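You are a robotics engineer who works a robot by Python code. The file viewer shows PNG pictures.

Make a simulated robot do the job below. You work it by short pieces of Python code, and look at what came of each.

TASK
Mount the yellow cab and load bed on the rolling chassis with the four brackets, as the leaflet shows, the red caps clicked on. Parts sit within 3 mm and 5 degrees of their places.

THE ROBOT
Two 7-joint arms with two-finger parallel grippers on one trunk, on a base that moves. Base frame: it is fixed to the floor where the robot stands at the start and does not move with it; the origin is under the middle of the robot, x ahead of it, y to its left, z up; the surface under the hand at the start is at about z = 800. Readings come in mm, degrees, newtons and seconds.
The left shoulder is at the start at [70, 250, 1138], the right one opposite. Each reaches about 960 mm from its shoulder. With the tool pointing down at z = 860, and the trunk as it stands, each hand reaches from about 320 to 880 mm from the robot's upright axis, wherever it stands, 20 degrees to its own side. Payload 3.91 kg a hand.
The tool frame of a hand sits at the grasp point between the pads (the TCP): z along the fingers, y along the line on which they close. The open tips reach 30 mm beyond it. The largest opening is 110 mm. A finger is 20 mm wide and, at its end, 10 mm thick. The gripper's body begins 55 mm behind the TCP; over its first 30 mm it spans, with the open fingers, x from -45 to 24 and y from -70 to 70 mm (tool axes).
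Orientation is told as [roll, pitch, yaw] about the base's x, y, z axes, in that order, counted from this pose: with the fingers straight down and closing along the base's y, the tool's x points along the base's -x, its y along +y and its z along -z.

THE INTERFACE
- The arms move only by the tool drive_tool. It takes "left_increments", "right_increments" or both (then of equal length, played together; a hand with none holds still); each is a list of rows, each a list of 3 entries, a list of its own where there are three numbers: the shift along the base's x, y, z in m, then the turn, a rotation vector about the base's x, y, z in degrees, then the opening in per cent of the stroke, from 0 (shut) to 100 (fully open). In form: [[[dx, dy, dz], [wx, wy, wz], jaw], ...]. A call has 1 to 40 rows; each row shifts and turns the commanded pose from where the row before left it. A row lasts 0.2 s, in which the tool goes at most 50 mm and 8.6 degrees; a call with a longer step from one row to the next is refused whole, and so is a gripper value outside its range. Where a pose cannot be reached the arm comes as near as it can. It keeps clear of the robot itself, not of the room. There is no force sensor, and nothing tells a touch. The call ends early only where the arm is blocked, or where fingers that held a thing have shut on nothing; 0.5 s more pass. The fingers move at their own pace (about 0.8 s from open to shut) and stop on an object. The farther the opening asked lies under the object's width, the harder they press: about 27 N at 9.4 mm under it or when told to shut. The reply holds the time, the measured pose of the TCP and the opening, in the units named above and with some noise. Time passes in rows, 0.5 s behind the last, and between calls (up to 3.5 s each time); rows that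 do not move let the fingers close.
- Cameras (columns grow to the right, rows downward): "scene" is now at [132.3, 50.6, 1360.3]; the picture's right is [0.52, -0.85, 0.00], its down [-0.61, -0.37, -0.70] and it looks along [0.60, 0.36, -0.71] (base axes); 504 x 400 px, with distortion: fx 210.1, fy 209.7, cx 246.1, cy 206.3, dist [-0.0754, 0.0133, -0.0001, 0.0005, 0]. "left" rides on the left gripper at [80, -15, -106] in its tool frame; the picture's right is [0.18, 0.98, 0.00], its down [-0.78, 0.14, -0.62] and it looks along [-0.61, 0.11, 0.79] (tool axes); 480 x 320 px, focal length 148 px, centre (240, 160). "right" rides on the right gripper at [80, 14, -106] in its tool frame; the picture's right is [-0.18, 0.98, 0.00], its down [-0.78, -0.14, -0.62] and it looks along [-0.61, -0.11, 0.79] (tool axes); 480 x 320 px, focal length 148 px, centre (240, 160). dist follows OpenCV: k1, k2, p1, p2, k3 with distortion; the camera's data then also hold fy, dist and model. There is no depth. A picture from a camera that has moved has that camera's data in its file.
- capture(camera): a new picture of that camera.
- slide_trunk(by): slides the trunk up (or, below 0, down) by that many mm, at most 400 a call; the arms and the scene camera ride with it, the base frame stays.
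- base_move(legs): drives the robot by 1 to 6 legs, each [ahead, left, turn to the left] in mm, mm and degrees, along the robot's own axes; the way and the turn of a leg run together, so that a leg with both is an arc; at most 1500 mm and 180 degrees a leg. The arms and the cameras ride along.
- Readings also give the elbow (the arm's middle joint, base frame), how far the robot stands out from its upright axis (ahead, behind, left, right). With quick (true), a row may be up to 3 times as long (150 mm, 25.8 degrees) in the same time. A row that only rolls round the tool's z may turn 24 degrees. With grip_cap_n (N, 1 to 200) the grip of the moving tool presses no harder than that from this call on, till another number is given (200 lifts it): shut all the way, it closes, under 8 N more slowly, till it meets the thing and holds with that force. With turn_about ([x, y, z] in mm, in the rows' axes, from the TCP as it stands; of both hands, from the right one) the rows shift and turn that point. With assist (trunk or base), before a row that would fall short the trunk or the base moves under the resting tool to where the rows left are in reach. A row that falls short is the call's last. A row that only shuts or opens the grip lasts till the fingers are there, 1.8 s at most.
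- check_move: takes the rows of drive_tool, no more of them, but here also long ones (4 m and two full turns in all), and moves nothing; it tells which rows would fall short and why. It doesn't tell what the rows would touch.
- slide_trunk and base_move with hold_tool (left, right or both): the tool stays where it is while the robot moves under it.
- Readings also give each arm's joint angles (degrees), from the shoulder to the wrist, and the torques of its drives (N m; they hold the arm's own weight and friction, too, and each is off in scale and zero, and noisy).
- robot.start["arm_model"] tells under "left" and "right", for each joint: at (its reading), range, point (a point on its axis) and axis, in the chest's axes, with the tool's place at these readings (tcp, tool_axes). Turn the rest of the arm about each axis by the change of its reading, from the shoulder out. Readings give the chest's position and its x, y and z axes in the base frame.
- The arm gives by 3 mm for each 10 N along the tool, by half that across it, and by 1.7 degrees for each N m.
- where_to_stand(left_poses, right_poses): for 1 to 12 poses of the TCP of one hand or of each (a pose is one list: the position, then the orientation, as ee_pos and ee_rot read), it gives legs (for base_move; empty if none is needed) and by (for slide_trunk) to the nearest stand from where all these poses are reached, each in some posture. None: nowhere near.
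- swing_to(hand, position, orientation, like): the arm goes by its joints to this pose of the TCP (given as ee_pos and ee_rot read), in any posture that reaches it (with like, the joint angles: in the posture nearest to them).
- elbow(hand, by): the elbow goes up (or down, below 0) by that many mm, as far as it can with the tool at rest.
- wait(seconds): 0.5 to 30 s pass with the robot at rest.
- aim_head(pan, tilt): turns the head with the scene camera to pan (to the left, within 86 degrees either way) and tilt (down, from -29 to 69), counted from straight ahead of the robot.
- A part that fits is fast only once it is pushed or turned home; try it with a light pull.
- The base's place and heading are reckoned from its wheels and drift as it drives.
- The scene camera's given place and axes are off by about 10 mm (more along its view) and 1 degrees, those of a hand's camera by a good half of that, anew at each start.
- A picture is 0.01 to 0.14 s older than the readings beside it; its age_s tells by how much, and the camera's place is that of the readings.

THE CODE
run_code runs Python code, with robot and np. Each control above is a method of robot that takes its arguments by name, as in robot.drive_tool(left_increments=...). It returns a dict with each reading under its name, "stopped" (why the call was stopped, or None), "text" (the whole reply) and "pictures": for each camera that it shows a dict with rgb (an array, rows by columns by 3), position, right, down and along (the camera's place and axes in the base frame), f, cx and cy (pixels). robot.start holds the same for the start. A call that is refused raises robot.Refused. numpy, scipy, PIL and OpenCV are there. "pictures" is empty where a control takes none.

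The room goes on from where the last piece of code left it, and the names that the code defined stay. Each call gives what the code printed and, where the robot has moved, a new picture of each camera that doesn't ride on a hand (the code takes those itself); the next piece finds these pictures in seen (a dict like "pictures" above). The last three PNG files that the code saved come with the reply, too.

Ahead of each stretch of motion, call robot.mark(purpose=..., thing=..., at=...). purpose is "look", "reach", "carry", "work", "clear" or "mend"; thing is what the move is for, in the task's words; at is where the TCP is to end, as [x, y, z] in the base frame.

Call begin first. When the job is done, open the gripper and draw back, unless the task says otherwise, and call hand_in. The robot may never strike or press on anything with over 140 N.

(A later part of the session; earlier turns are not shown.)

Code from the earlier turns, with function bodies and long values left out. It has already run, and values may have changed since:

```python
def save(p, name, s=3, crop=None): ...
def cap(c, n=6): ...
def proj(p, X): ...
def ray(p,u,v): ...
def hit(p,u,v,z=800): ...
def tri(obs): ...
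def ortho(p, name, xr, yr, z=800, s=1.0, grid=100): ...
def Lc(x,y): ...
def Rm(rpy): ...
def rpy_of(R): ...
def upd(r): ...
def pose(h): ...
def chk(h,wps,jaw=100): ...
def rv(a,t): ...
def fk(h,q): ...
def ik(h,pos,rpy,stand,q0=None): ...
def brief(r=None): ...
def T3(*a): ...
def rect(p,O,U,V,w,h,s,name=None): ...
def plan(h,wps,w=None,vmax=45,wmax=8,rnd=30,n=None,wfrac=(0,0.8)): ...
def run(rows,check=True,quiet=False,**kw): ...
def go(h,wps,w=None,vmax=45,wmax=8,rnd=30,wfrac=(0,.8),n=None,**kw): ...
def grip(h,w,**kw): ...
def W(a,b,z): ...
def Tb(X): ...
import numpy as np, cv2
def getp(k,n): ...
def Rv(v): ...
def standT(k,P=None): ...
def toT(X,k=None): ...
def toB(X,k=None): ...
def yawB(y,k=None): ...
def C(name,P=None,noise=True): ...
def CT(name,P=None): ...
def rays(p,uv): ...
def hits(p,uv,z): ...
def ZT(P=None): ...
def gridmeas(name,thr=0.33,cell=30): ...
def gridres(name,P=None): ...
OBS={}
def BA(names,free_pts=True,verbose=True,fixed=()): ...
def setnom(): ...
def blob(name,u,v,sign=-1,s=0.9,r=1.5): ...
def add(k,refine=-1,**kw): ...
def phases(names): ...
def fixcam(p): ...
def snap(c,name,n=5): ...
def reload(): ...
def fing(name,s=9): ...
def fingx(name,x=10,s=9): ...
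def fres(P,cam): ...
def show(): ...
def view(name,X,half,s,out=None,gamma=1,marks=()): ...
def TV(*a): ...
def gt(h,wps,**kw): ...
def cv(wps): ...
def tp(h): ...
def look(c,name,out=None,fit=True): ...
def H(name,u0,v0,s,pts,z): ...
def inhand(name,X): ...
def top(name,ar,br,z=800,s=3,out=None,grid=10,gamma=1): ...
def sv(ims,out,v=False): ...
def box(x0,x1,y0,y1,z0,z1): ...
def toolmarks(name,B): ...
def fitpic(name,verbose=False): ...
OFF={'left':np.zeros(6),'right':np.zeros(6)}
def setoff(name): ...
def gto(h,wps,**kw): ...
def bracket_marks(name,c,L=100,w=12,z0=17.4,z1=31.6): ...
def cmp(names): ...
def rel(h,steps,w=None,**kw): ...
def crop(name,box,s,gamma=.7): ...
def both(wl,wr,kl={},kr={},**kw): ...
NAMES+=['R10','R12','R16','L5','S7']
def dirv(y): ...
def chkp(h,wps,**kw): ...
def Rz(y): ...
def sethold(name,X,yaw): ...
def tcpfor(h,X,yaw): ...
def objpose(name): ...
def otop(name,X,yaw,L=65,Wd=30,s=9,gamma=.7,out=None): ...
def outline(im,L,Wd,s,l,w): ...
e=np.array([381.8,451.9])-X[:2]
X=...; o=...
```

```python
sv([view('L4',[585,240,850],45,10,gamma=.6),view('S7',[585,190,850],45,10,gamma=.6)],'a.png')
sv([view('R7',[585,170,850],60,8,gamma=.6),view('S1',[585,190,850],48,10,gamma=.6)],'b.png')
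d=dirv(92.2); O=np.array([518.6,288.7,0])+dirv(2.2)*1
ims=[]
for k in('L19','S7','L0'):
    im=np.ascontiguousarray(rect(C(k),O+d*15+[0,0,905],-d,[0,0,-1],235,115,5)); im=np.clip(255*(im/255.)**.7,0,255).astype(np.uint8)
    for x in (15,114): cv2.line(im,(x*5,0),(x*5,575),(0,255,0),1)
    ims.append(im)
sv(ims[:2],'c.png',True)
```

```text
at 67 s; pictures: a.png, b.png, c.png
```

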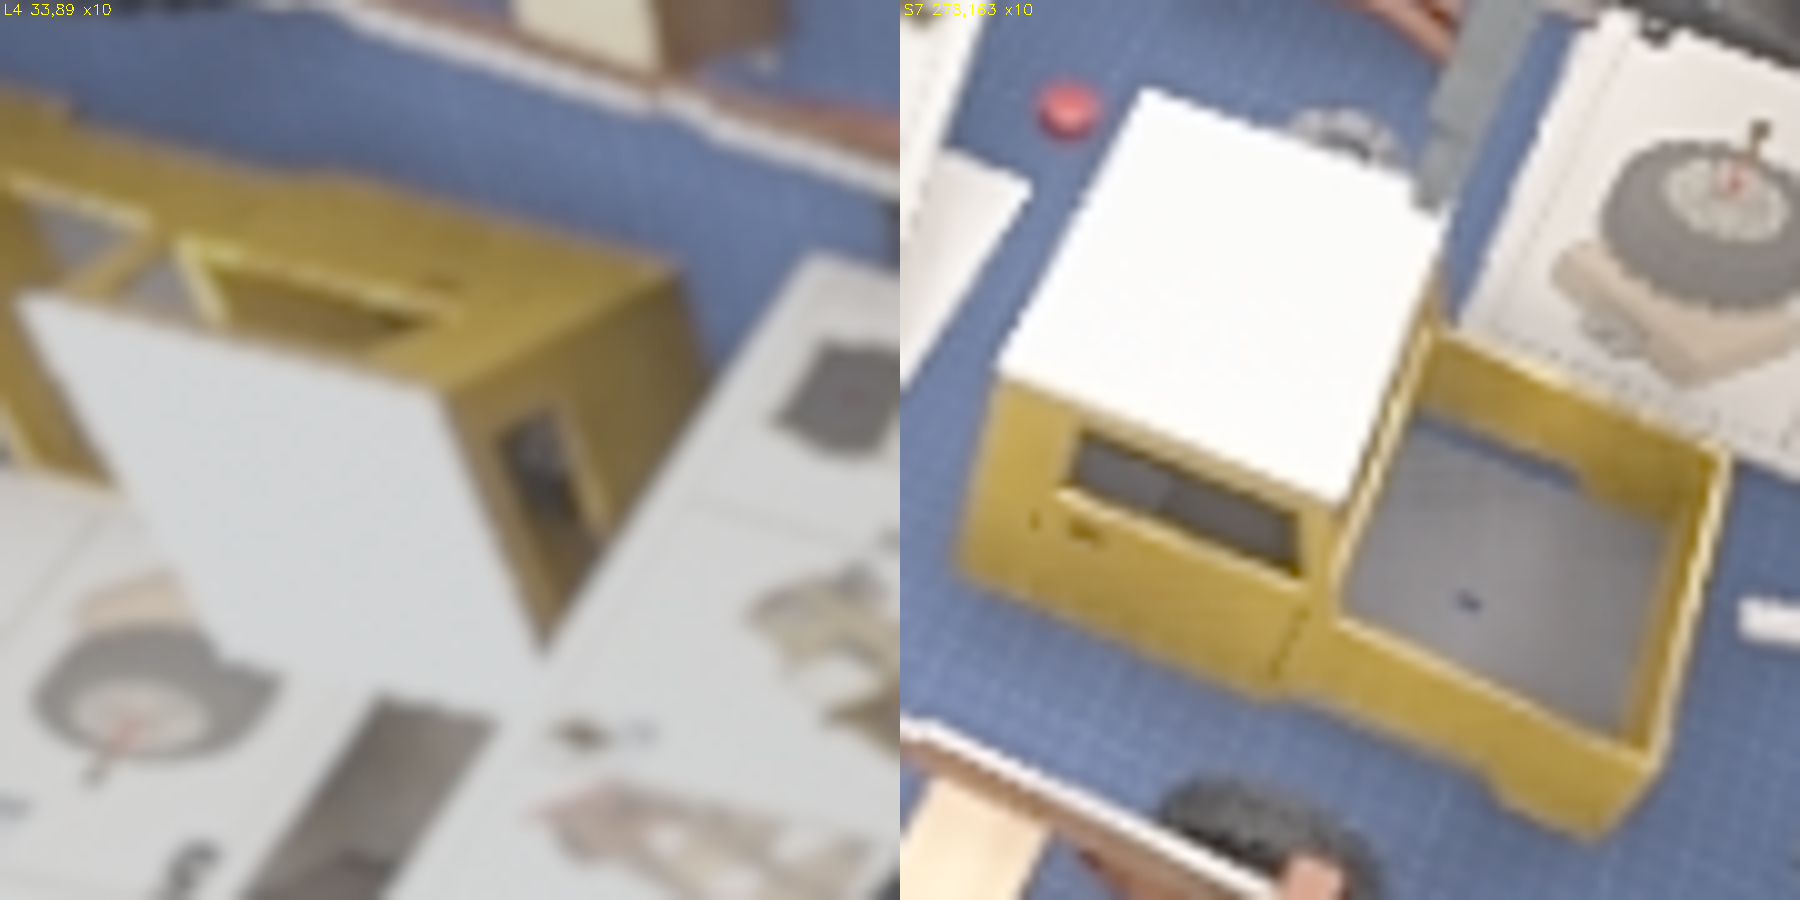

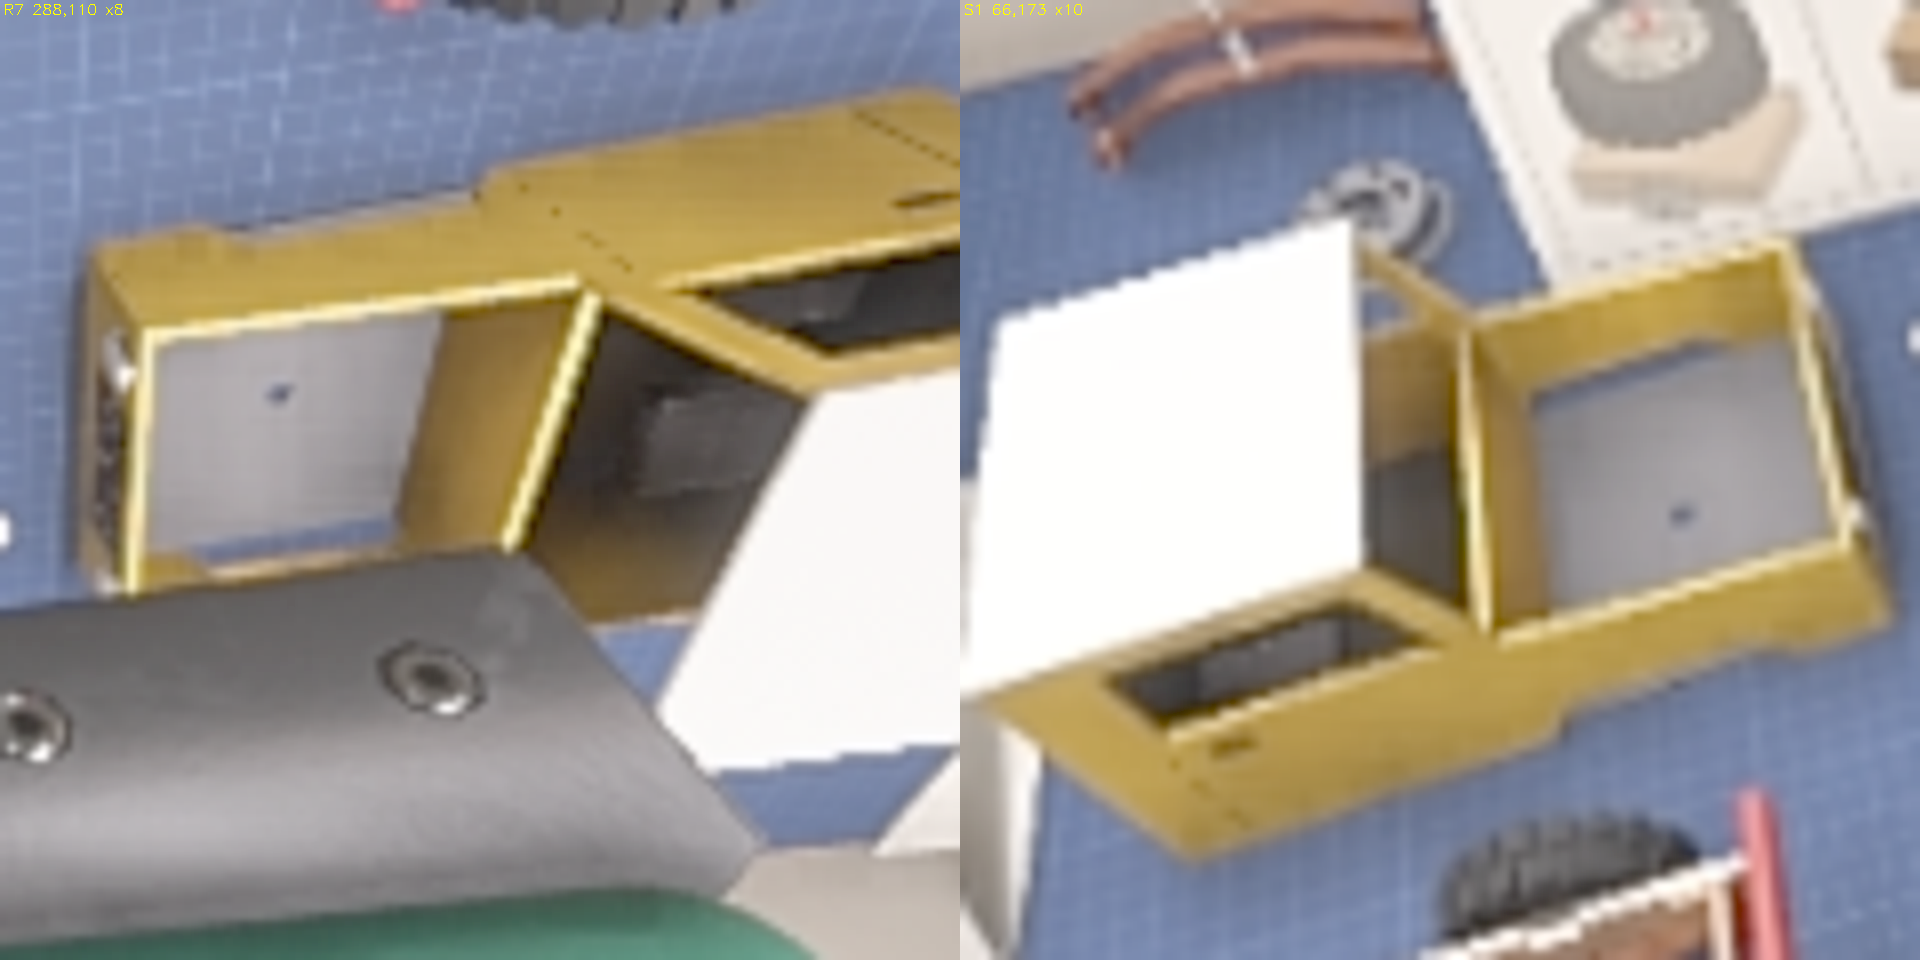

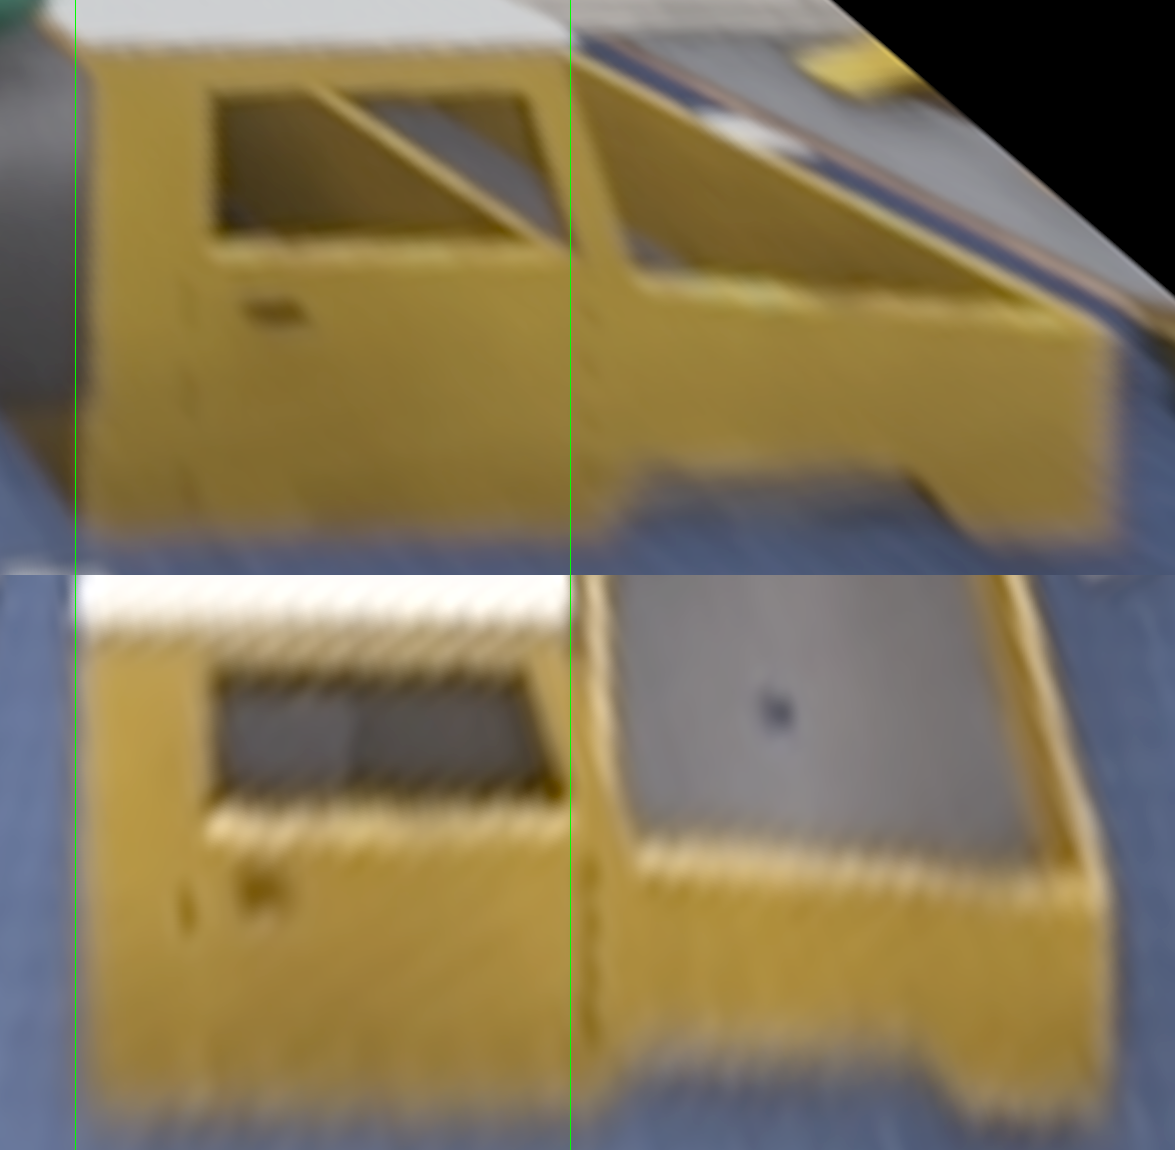

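```python
robot.mark(purpose='clear',thing='second grey bracket',at=list(toB([381.6,452,960])))
grip('left',28)
robot.mark(purpose='reach',thing='yellow cab',at=list(toB([585.5,241.8,914])))
r=both([(381.6,452,975,0),(395,700,985,0)],[(583,236,985,2.2),(585.5,241.5,945,2.2)],kl=dict(rnd=35))
look('right','R17','a.png'); look('left','L22','b.png'); look('scene','S12')
sv([outline(otop(k,[585.5,241.8,897.7],2.2,L=80,Wd=70,s=7,gamma=1),80,70,7,65.5,49.5) for k in('R16','R17')],'c.png')
```

```text
t 67.4 stopped None chest [-15.1, 146.0, 1138.6]
  left [296.0, 512.5, 898.6] [0.5, 0.0, 10.0] w 28.1 q [75.3, 58.4, -82.2, 131.5, 80.8, -92.0, 62.0] elb [49.8, 785.4, 1084.1] tq [15.52, 1.77, 8.27, 2.42, 0.17, -0.07, 0.06]
t 70.2 stopped None chest [-15.4, 145.9, 1138.1]
  left [266.9, 760.3, 986.8] [-0.3, 0.3, 10.0] w 28.1 q [82.6, 81.0, -75.6, 110.7, 91.6, -97.2, 19.2] elb [-101.0, 793.4, 1133.4] tq [12.53, 2.82, 10.36, 1.22, 0.11, -0.17, 0.12]
  right [533.0, 341.1, 945.4] [0.0, -0.3, 12.4] w 109.3 q [87.3, 18.4, -86.5, 91.9, -93.0, 92.6, -98.7] elb [530.3, -35.7, 1119.8] tq [27.11, 0.25, 8.82, 0.41, -0.16, 0.08, -0.09]
R17 [-0.57 -0.19 -0.31 -0.    0.05  0.06] n 115 med 0.13 out 1 ('TCP', array([583.58, 240.25, 945.09]), array([ 0.01, -0.25,  2.24]))
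L22 [ 0.21  0.16 -0.52 -0.05  0.   -0.07] n 179 med 0.15 out 0 ('TCP', array([396.9 , 700.21, 986.28]), array([-0.35,  0.31, -0.29]))
S12 [-0.14 -0.14 -0.27  0.03 -0.05  0.03] n 151 med 0.20 out 0
at 70 s; pictures: scene, a.png, b.png, c.png
```

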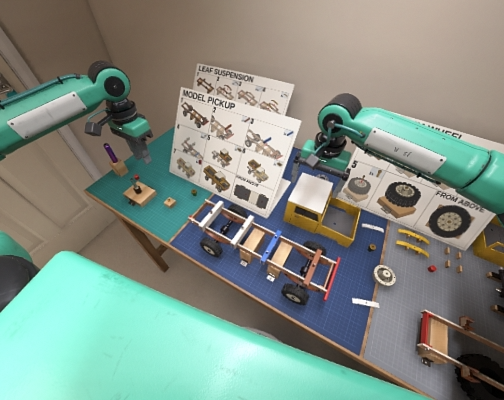

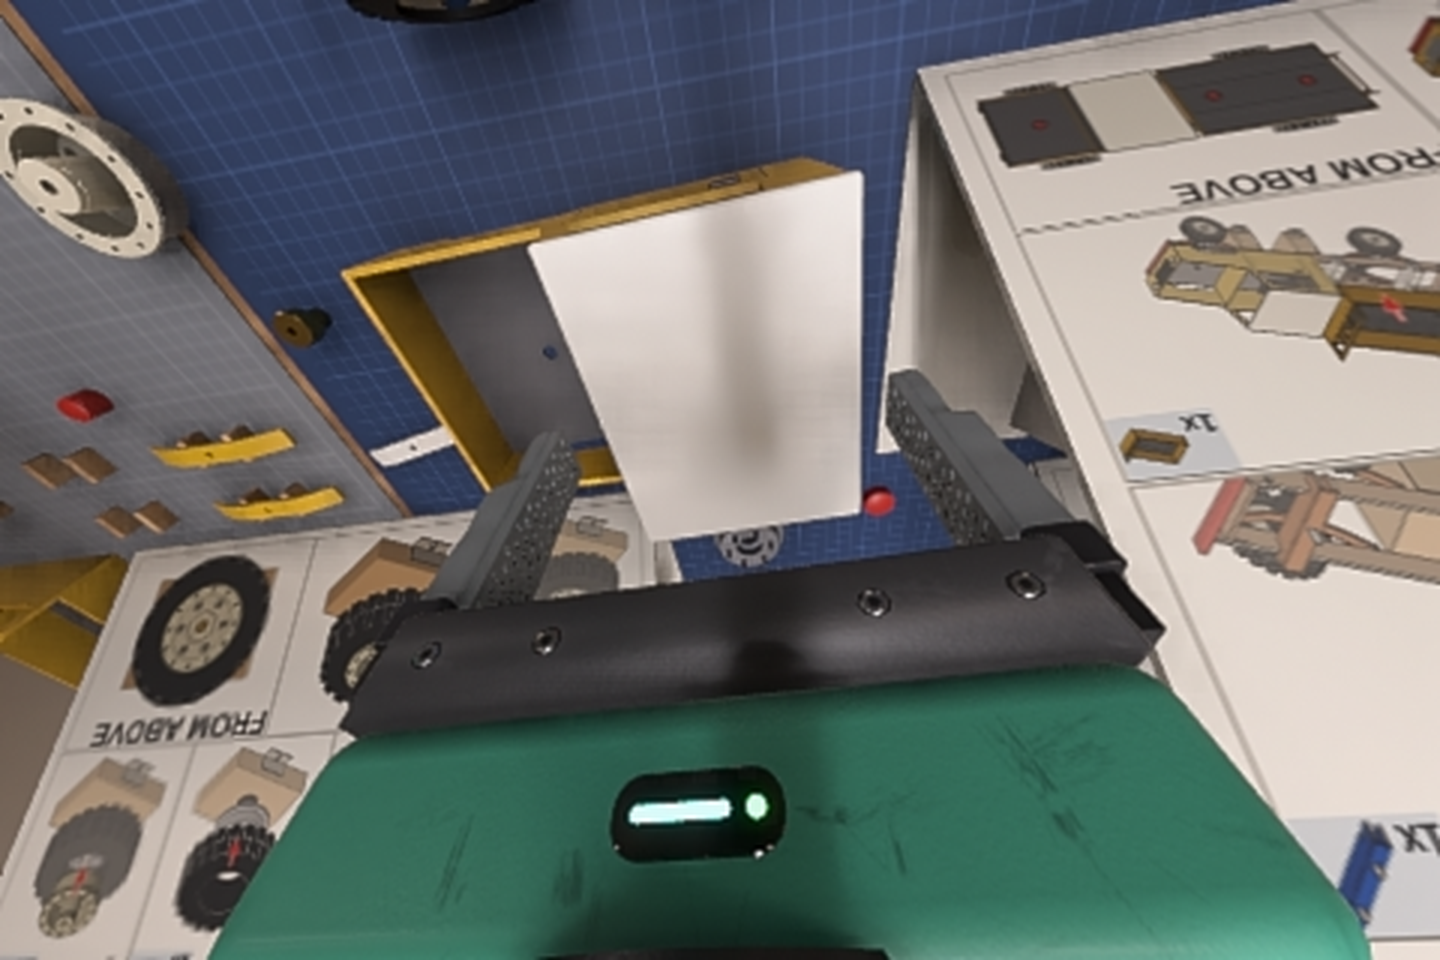

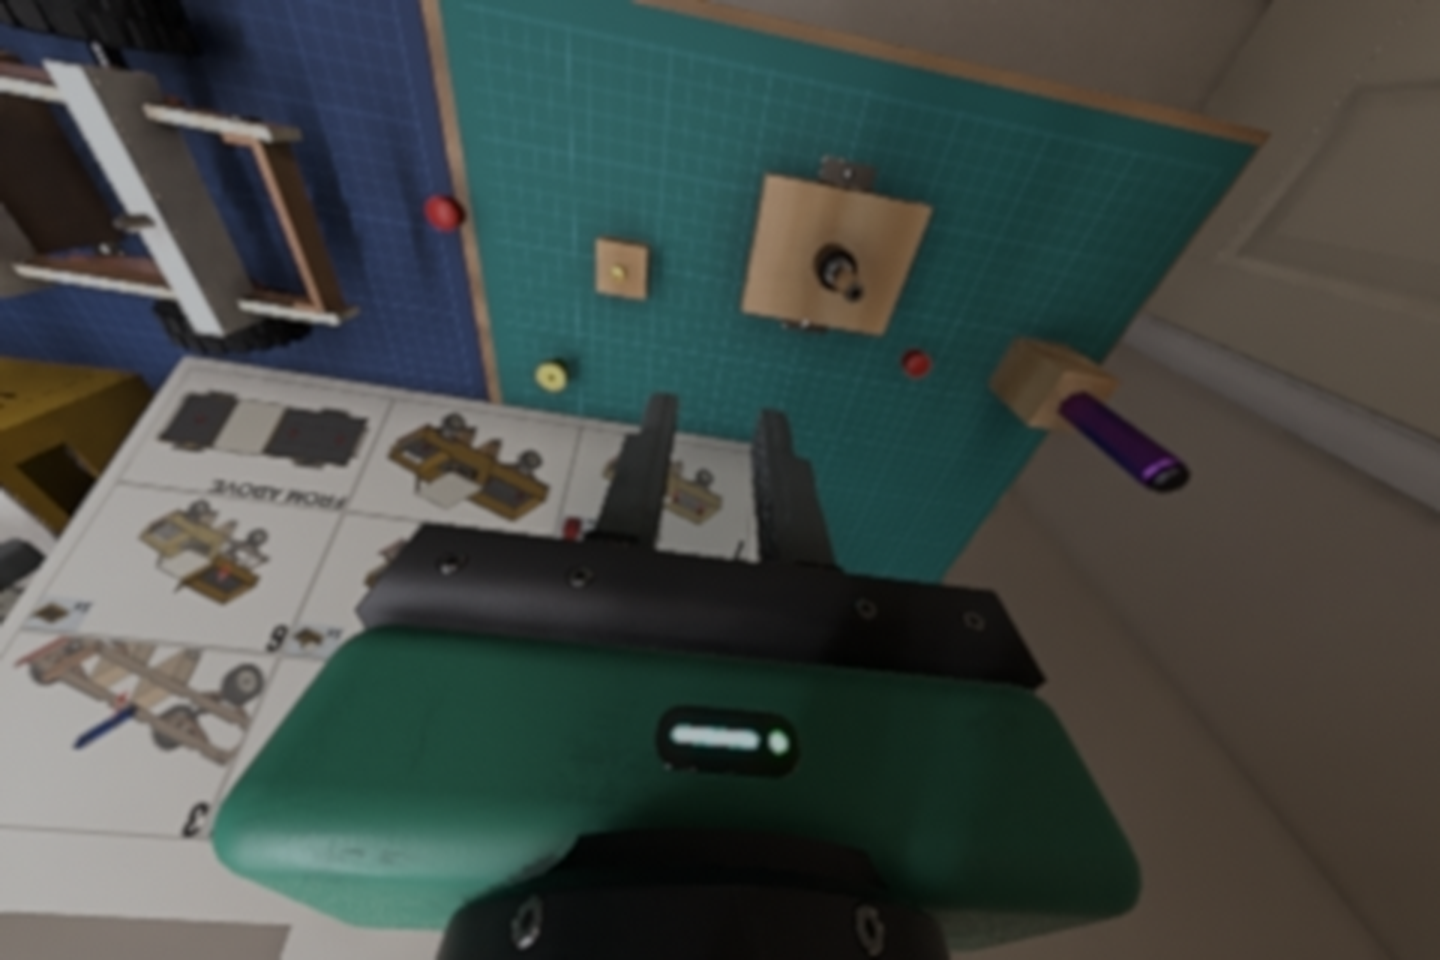

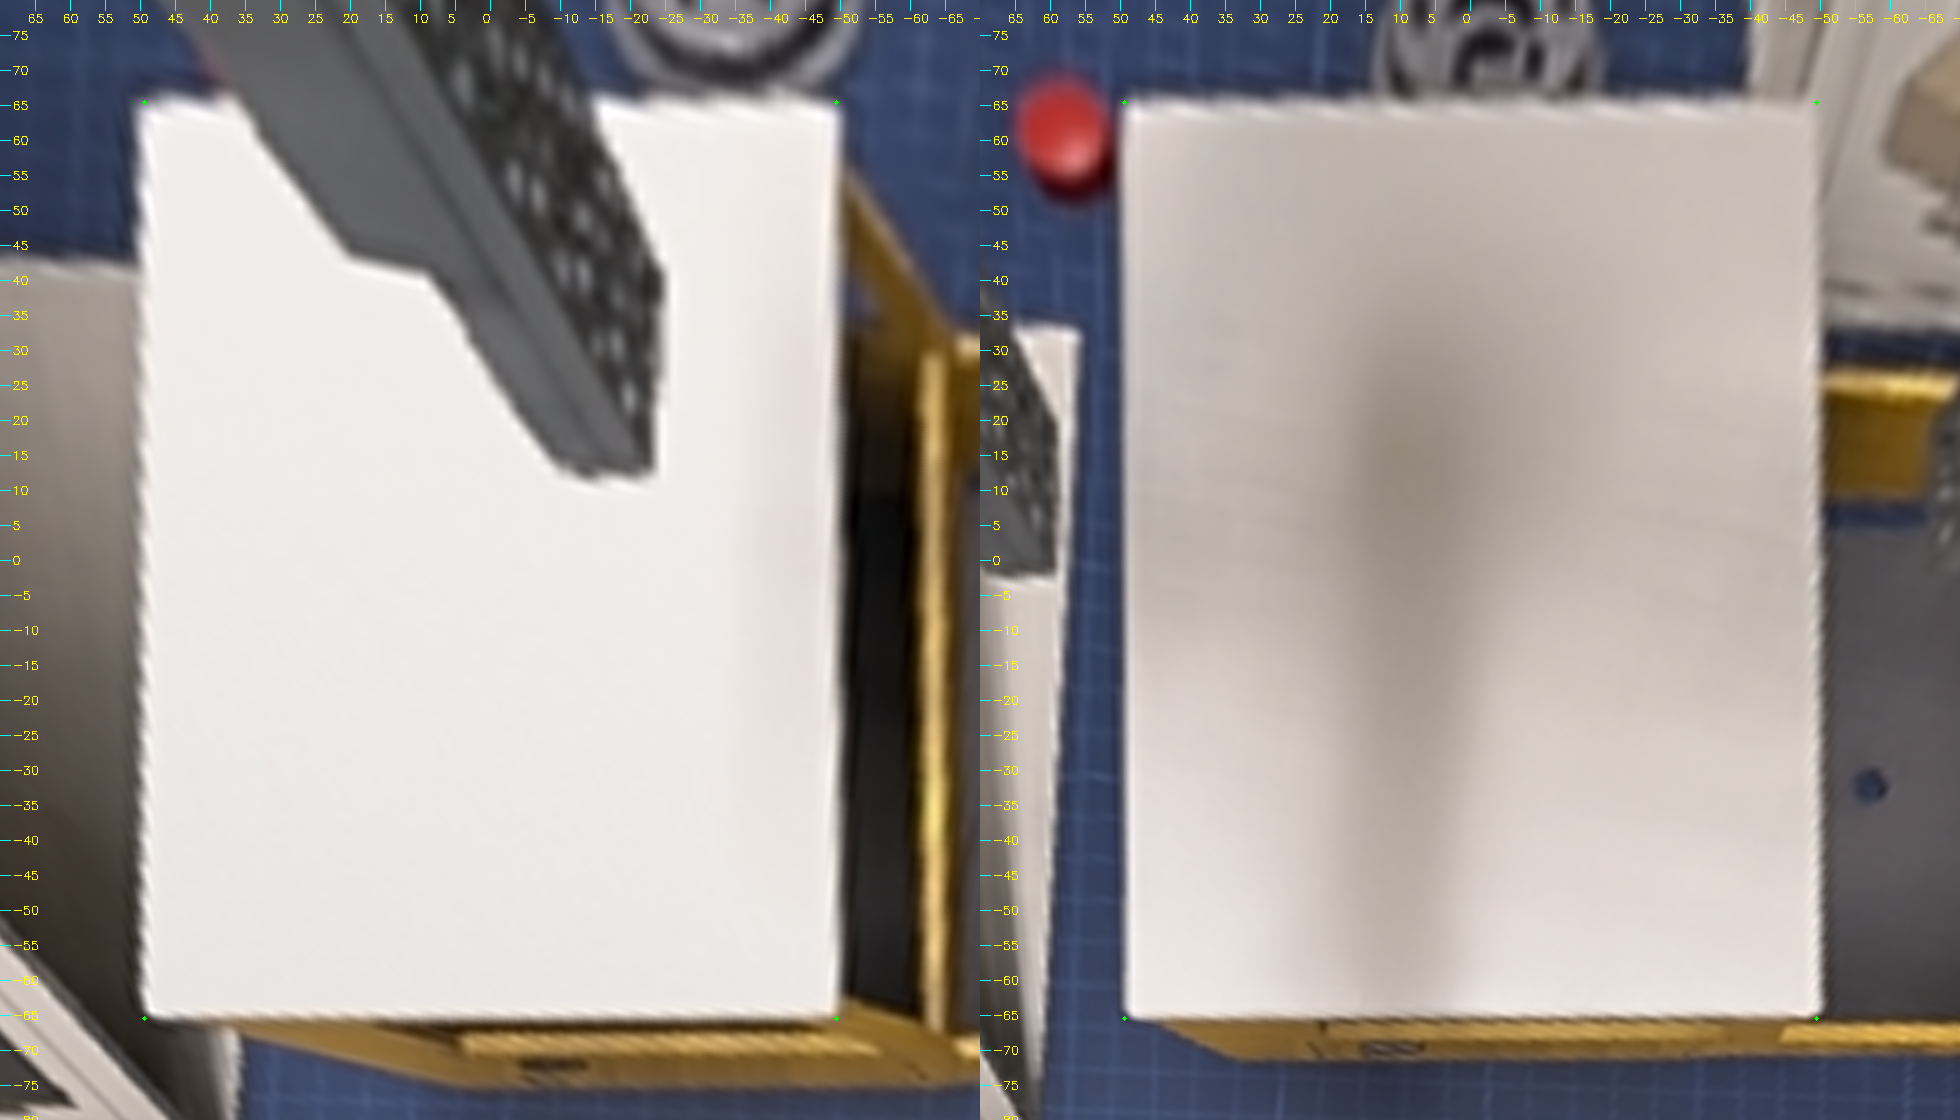

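```python
add('cabhole',R17=(550,352)); print(tri([(C(o[0]),o[1],o[2]) for o in OBS['cabhole'] if o[0] in NAMES+['R17']]))
setoff('R17')
gto('right',[(585.5,241.6,915.5,2.3)],vmax=14)
look('right','R18')
if abs(C('R18')['T'][2]-915.5)<4:
    grip('right',0)
    look('right','R19','a.png')
    sv([outline(otop(k,[585.5,241.6,897.7],2.3,L=80,Wd=70,s=7,gamma=1),80,70,7,65.5,50) for k in('R18','R19')],'c.png')
```

```text
(array([589.05, 139.97, 801.29]), [array([-0.2, -0.1]), array([-0.2, -0.3]), array([ 0.1, -0.1]), array([-0. , -0.2]), array([-0.1, -0.1]), array([-0.2, -0.1]), array([-0.1, -0.1]), array([ 0.5, -0. ])])
t 71.3 stopped None chest [-15.4, 145.9, 1138.1]
  right [534.2, 342.7, 915.8] [-0.4, 0.2, 12.9] w 109.3 q [85.2, 18.0, -87.9, 90.8, -94.6, 90.9, -99.8] elb [532.3, -26.6, 1107.4] tq [26.33, -0.32, 8.65, 0.36, -0.24, 0.01, -0.03]
R18 [-0.25  0.06 -0.07  0.06  0.07  0.05] n 93 med 0.13 out 0 ('TCP', array([585.41, 241.8 , 915.73]), array([-0.33,  0.25,  2.73]))
t 72.5 stopped None chest [-15.4, 145.9, 1138.1]
  right [535.5, 343.5, 916.2] [-0.3, 0.2, 13.0] w 98.8 q [85.1, 17.9, -88.0, 90.7, -94.7, 90.8, -99.9] elb [531.0, -27.3, 1103.7] tq [26.64, 0.23, 9.48, 0.9, -0.11, -0.35, -0.07]
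R19 [-1.11 -0.15 -0.98 -0.02  0.02 -0.01] n 91 med 0.11 out 0 ('TCP', array([585.95, 242.3 , 915.22]), array([-0.32,  0.23,  2.77]))
at 73 s; pictures: scene, a.png, c.png
```

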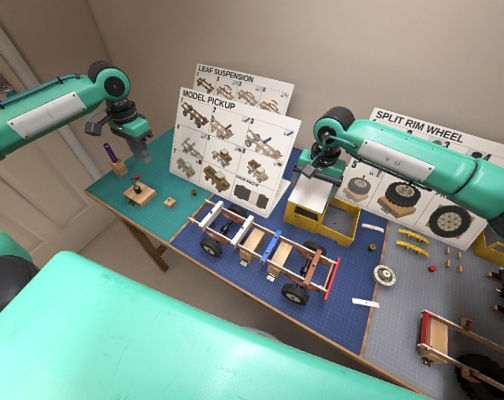

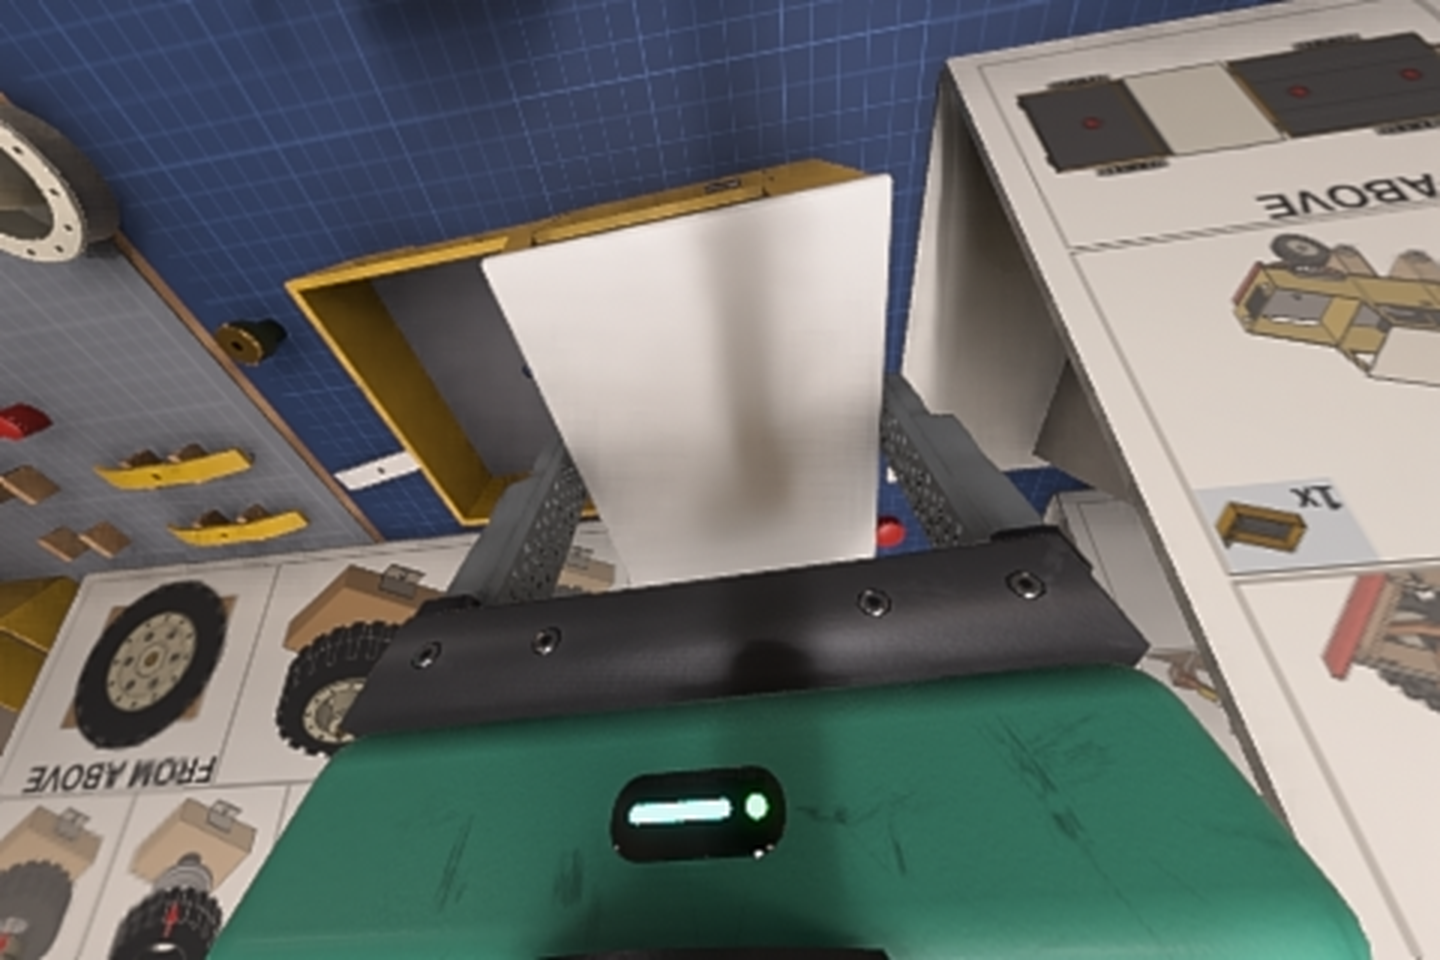

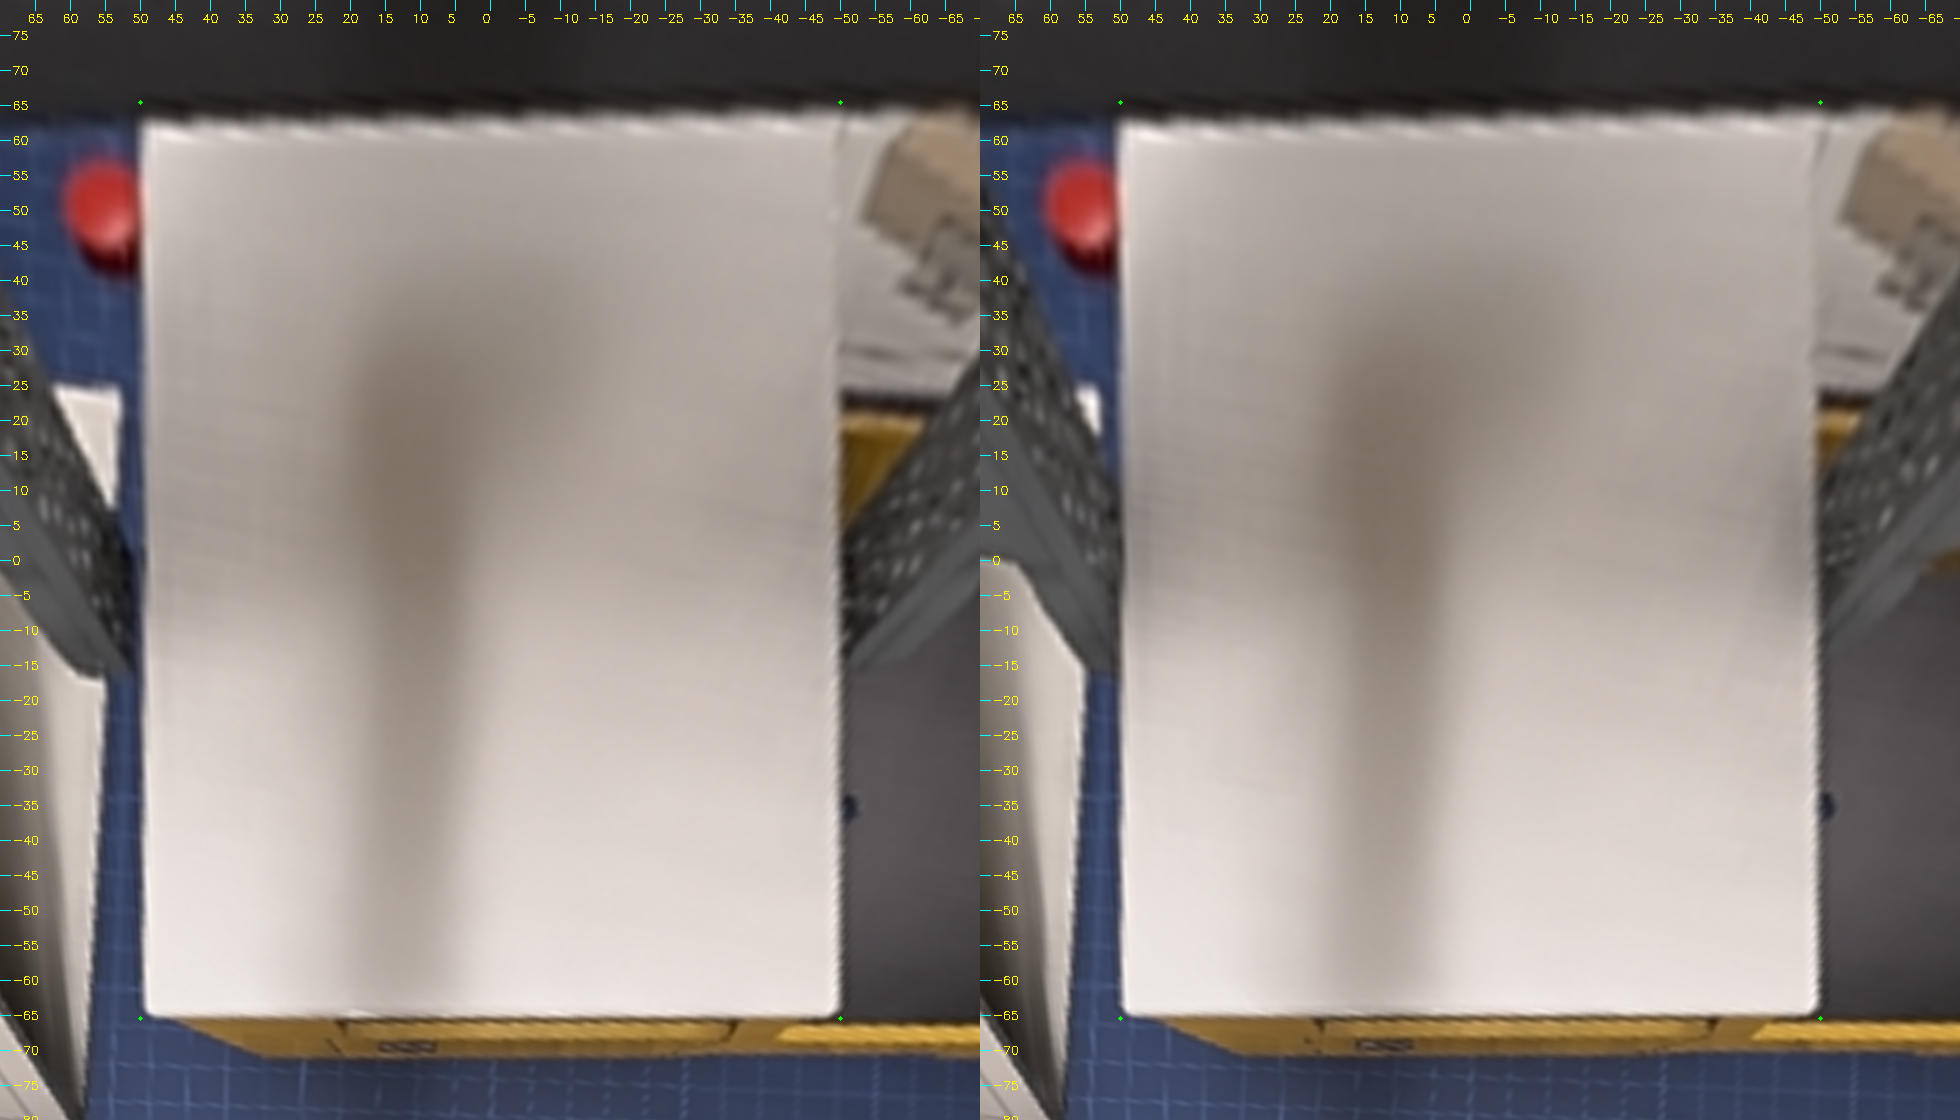

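```python
sethold('R19',[589.8,140.5,797.6],2.5); OFF['right'][:]=[-.6,.3,-.3,0,0,0]
robot.mark(purpose='carry',thing='yellow cab',at=list(toB(tcpfor('right',[381.9,158.7,873.7],0)[:3])))
r=gto('right',[tcpfor('right',[586,140.5,912],2.5),tcpfor('right',[381.9,158.7,906],0)],rnd=45,vmax=35)
look('right','R20','a.png'); look('scene','S13'); X,o=objpose('R20'); print(X,o)
sv([crop(k,(85,40,310,200),4,1) for k in('R19','R20')],'b.png')
view('S13',[382,200,930],60,10,'c.png',.8);
```

```text
t 75.1 stopped None chest [-15.8, 146.0, 1137.8]
  right [328.0, 323.3, 1024.0] [0.1, 0.0, 10.4] w 98.8 q [94.4, 12.0, -81.3, 116.6, -82.1, 96.6, -64.5] elb [525.8, 12.3, 1172.6] tq [22.44, 0.95, 8.81, -1.62, -0.1, 0.09, -0.11]
R20 [ 0.78  0.6   0.4  -0.01  0.    0.03] n 137 med 0.18 out 0 ('TCP', array([ 380.15,  259.64, 1024.4 ]), array([0.09, 0.  , 0.21]))
S13 [-0.13 -0.16 -0.2   0.04 -0.05  0.02] n 141 med 0.19 out 0 
[379.9  158.61 906.05] [ 0.41 -0.23 -0.07]
at 75 s; pictures: scene, a.png, b.png, c.png
```

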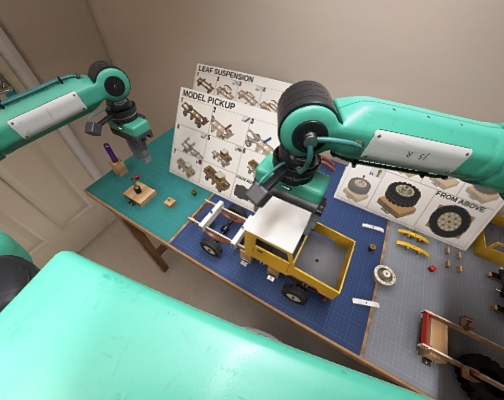

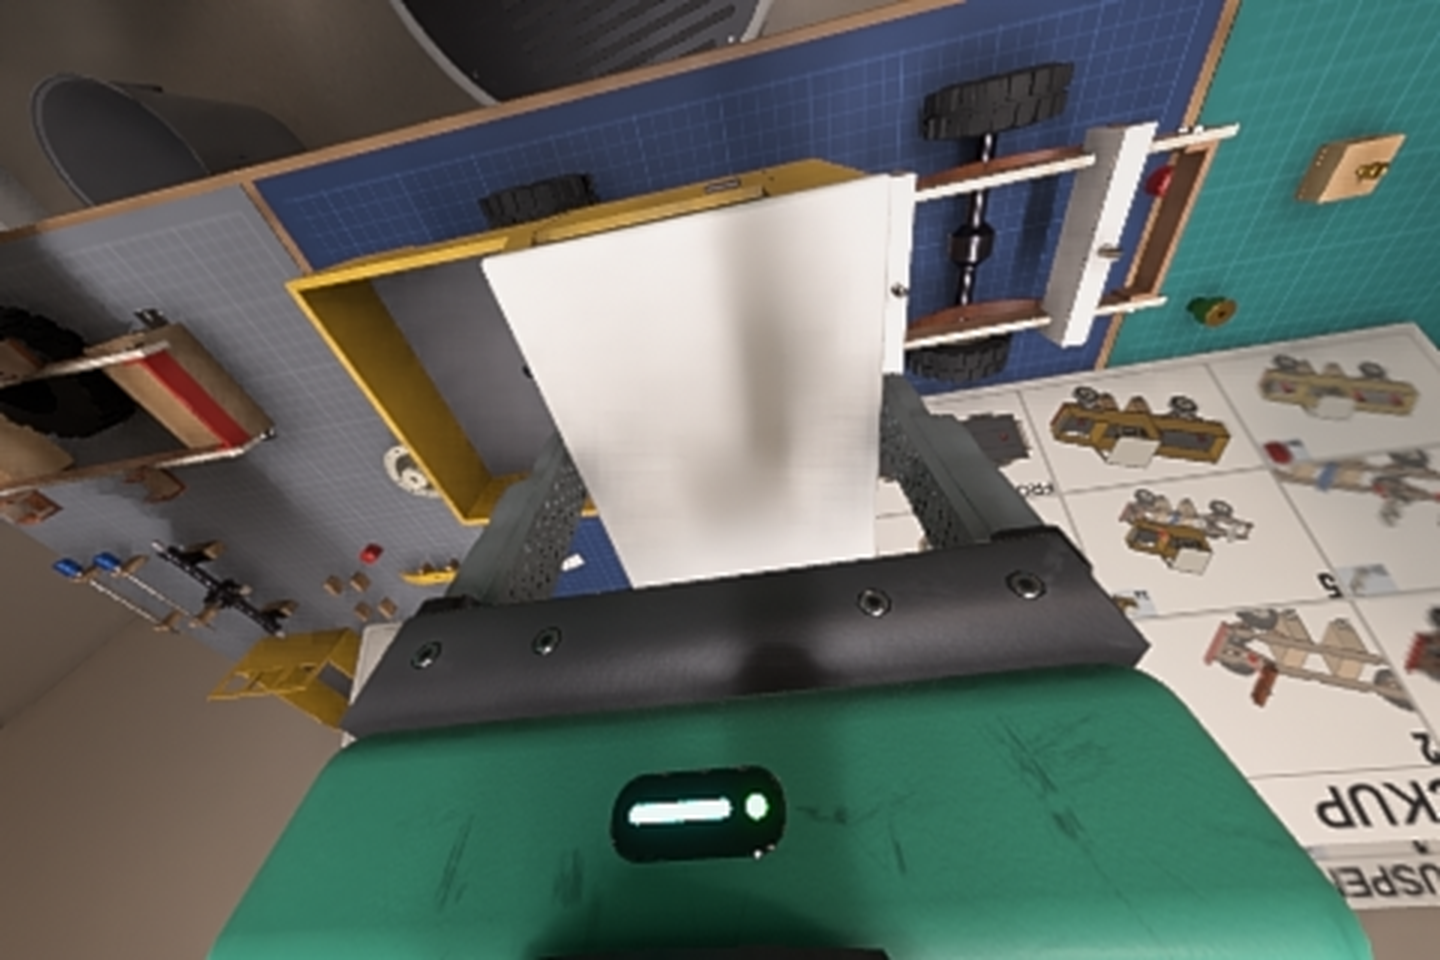

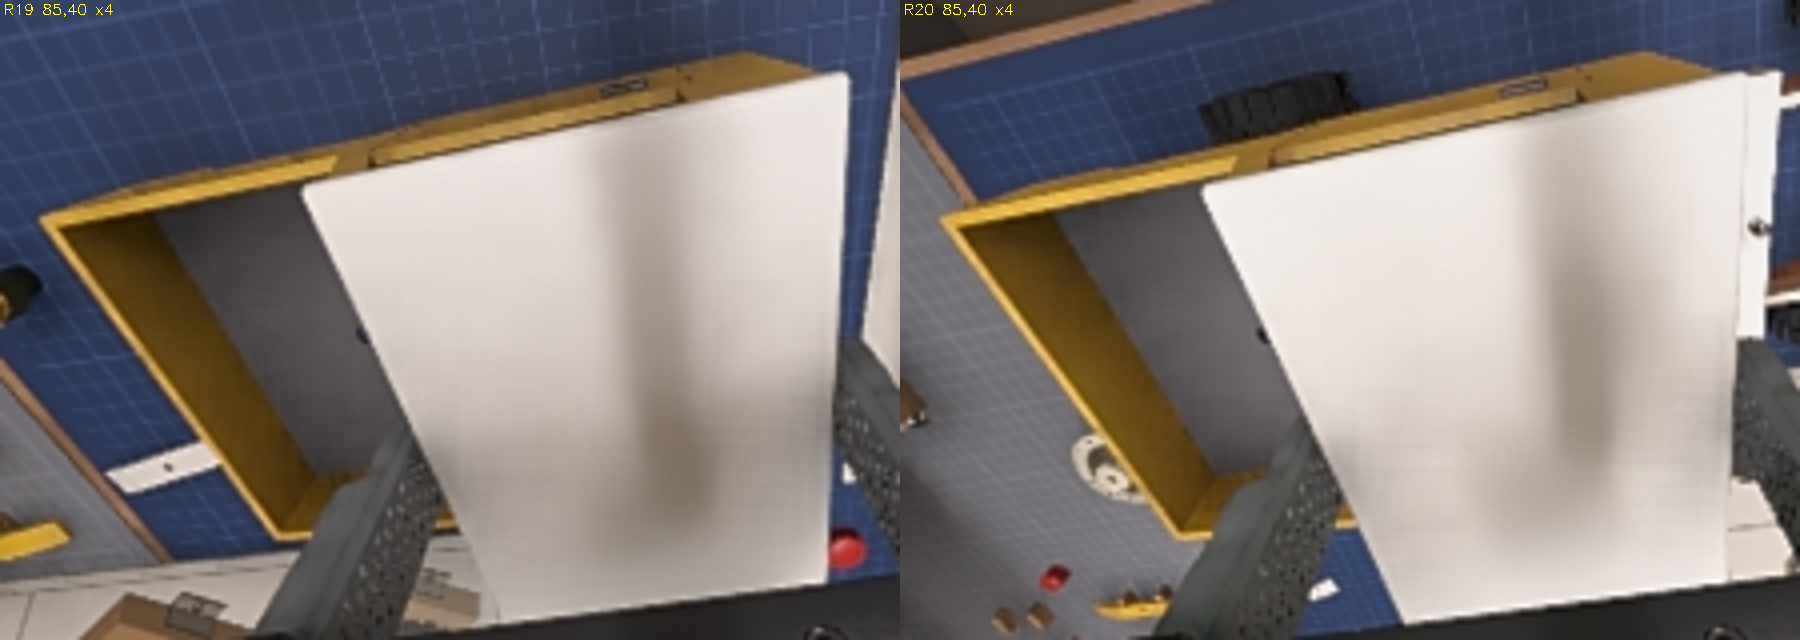

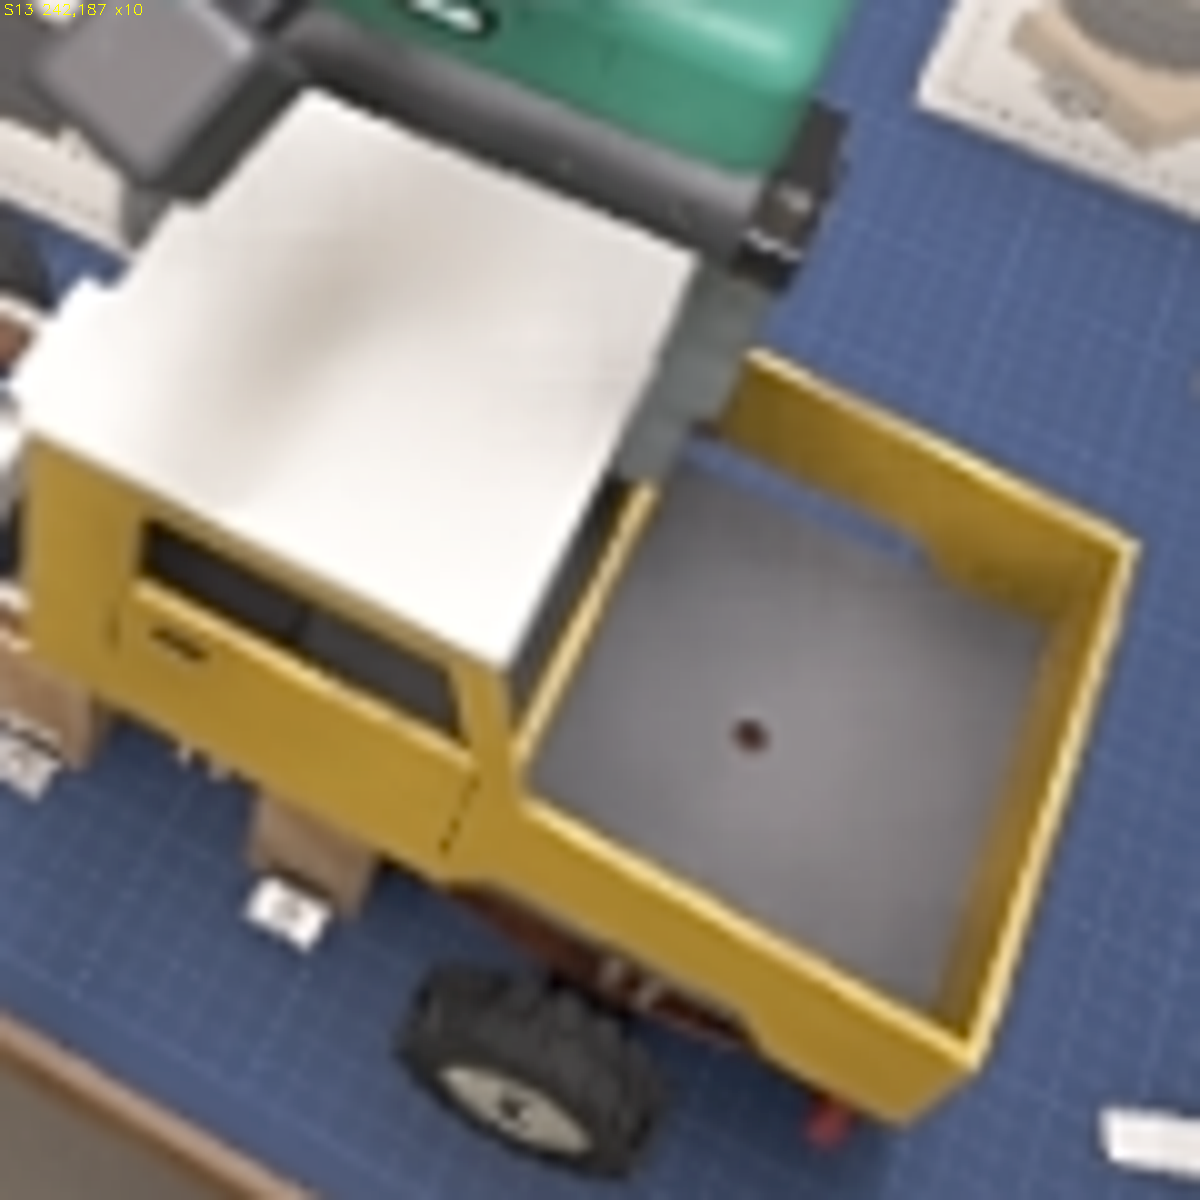

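```python
def side(name,X,s=14,hw=15,h0=-8,h1=22,ax=0):
    U=np.eye(3)[ax]; im=np.ascontiguousarray(rect(C(name),np.array(X,float)-hw*U+[0,0,h1],U,[0,0,-1],2*hw,h1-h0,s))
    cv2.line(im,(hw*s,0),(hw*s,999),(0,255,0),1)
    for z in range(0,h1,5): cv2.line(im,(0,(h1-z)*s),(25,(h1-z)*s),(0,255,255),1); cv2.putText(im,'%d'%z,(27,(h1-z)*s+4),0,.4,(255,255,0),1)
    return im
sv([np.hstack([side('L14',[381.9,158.7,873.7]),side('L11',[381.9,158.7,873.7]),side('L21',[355.9,268.6,873.7]),side('L21',[407.9,268.6,873.7])]),
    np.hstack([side('L21',[381.7,351.7,884.5]),side('L22',[381.8,451.8,884.5]),side('R20',[381.8,451.8,884.5]),side('R15',[381.9,158.7,873.7],ax=1)])],'a.png',True)
u,v=blob('S13',212+74.5,187+73); print('hole by scene',hits(C('S13'),np.array([u,v]),X[2]+2.5))
setoff('R20')
gto('right',[tcpfor('right',[381.9,158.7,893],0)],vmax=8)
look('right','R21'); look('scene','S14'); X,o=objpose('R21'); print(X,o)
```

```text
hole by scene [349.22 218.93 908.55]
t 76.0 stopped None chest [-16.7, 147.1, 1136.2]
  right [330.1, 327.1, 1011.0] [-0.8, 0.2, 10.5] w 98.8 q [93.3, 11.7, -82.6, 116.1, -83.2, 96.2, -65.1] elb [528.0, 11.9, 1163.0] tq [23.2, 0.9, 8.96, -0.72, -0.13, 0.08, -0.09]
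R21 [ 0.9  -0.67 -0.65  0.12  0.14 -0.02] n 137 med 0.18 out 0 ('TCP', array([ 382.78,  261.73, 1010.35]), array([-0.65,  0.31,  0.26]))
S14 [ 0.22  0.04 -0.1   0.02 -0.02  0.01] n 146 med 0.19 out 0 
[382.   159.17 893.33] [-0.34  0.08 -0.01]
at 76 s; pictures: scene, a.png
```

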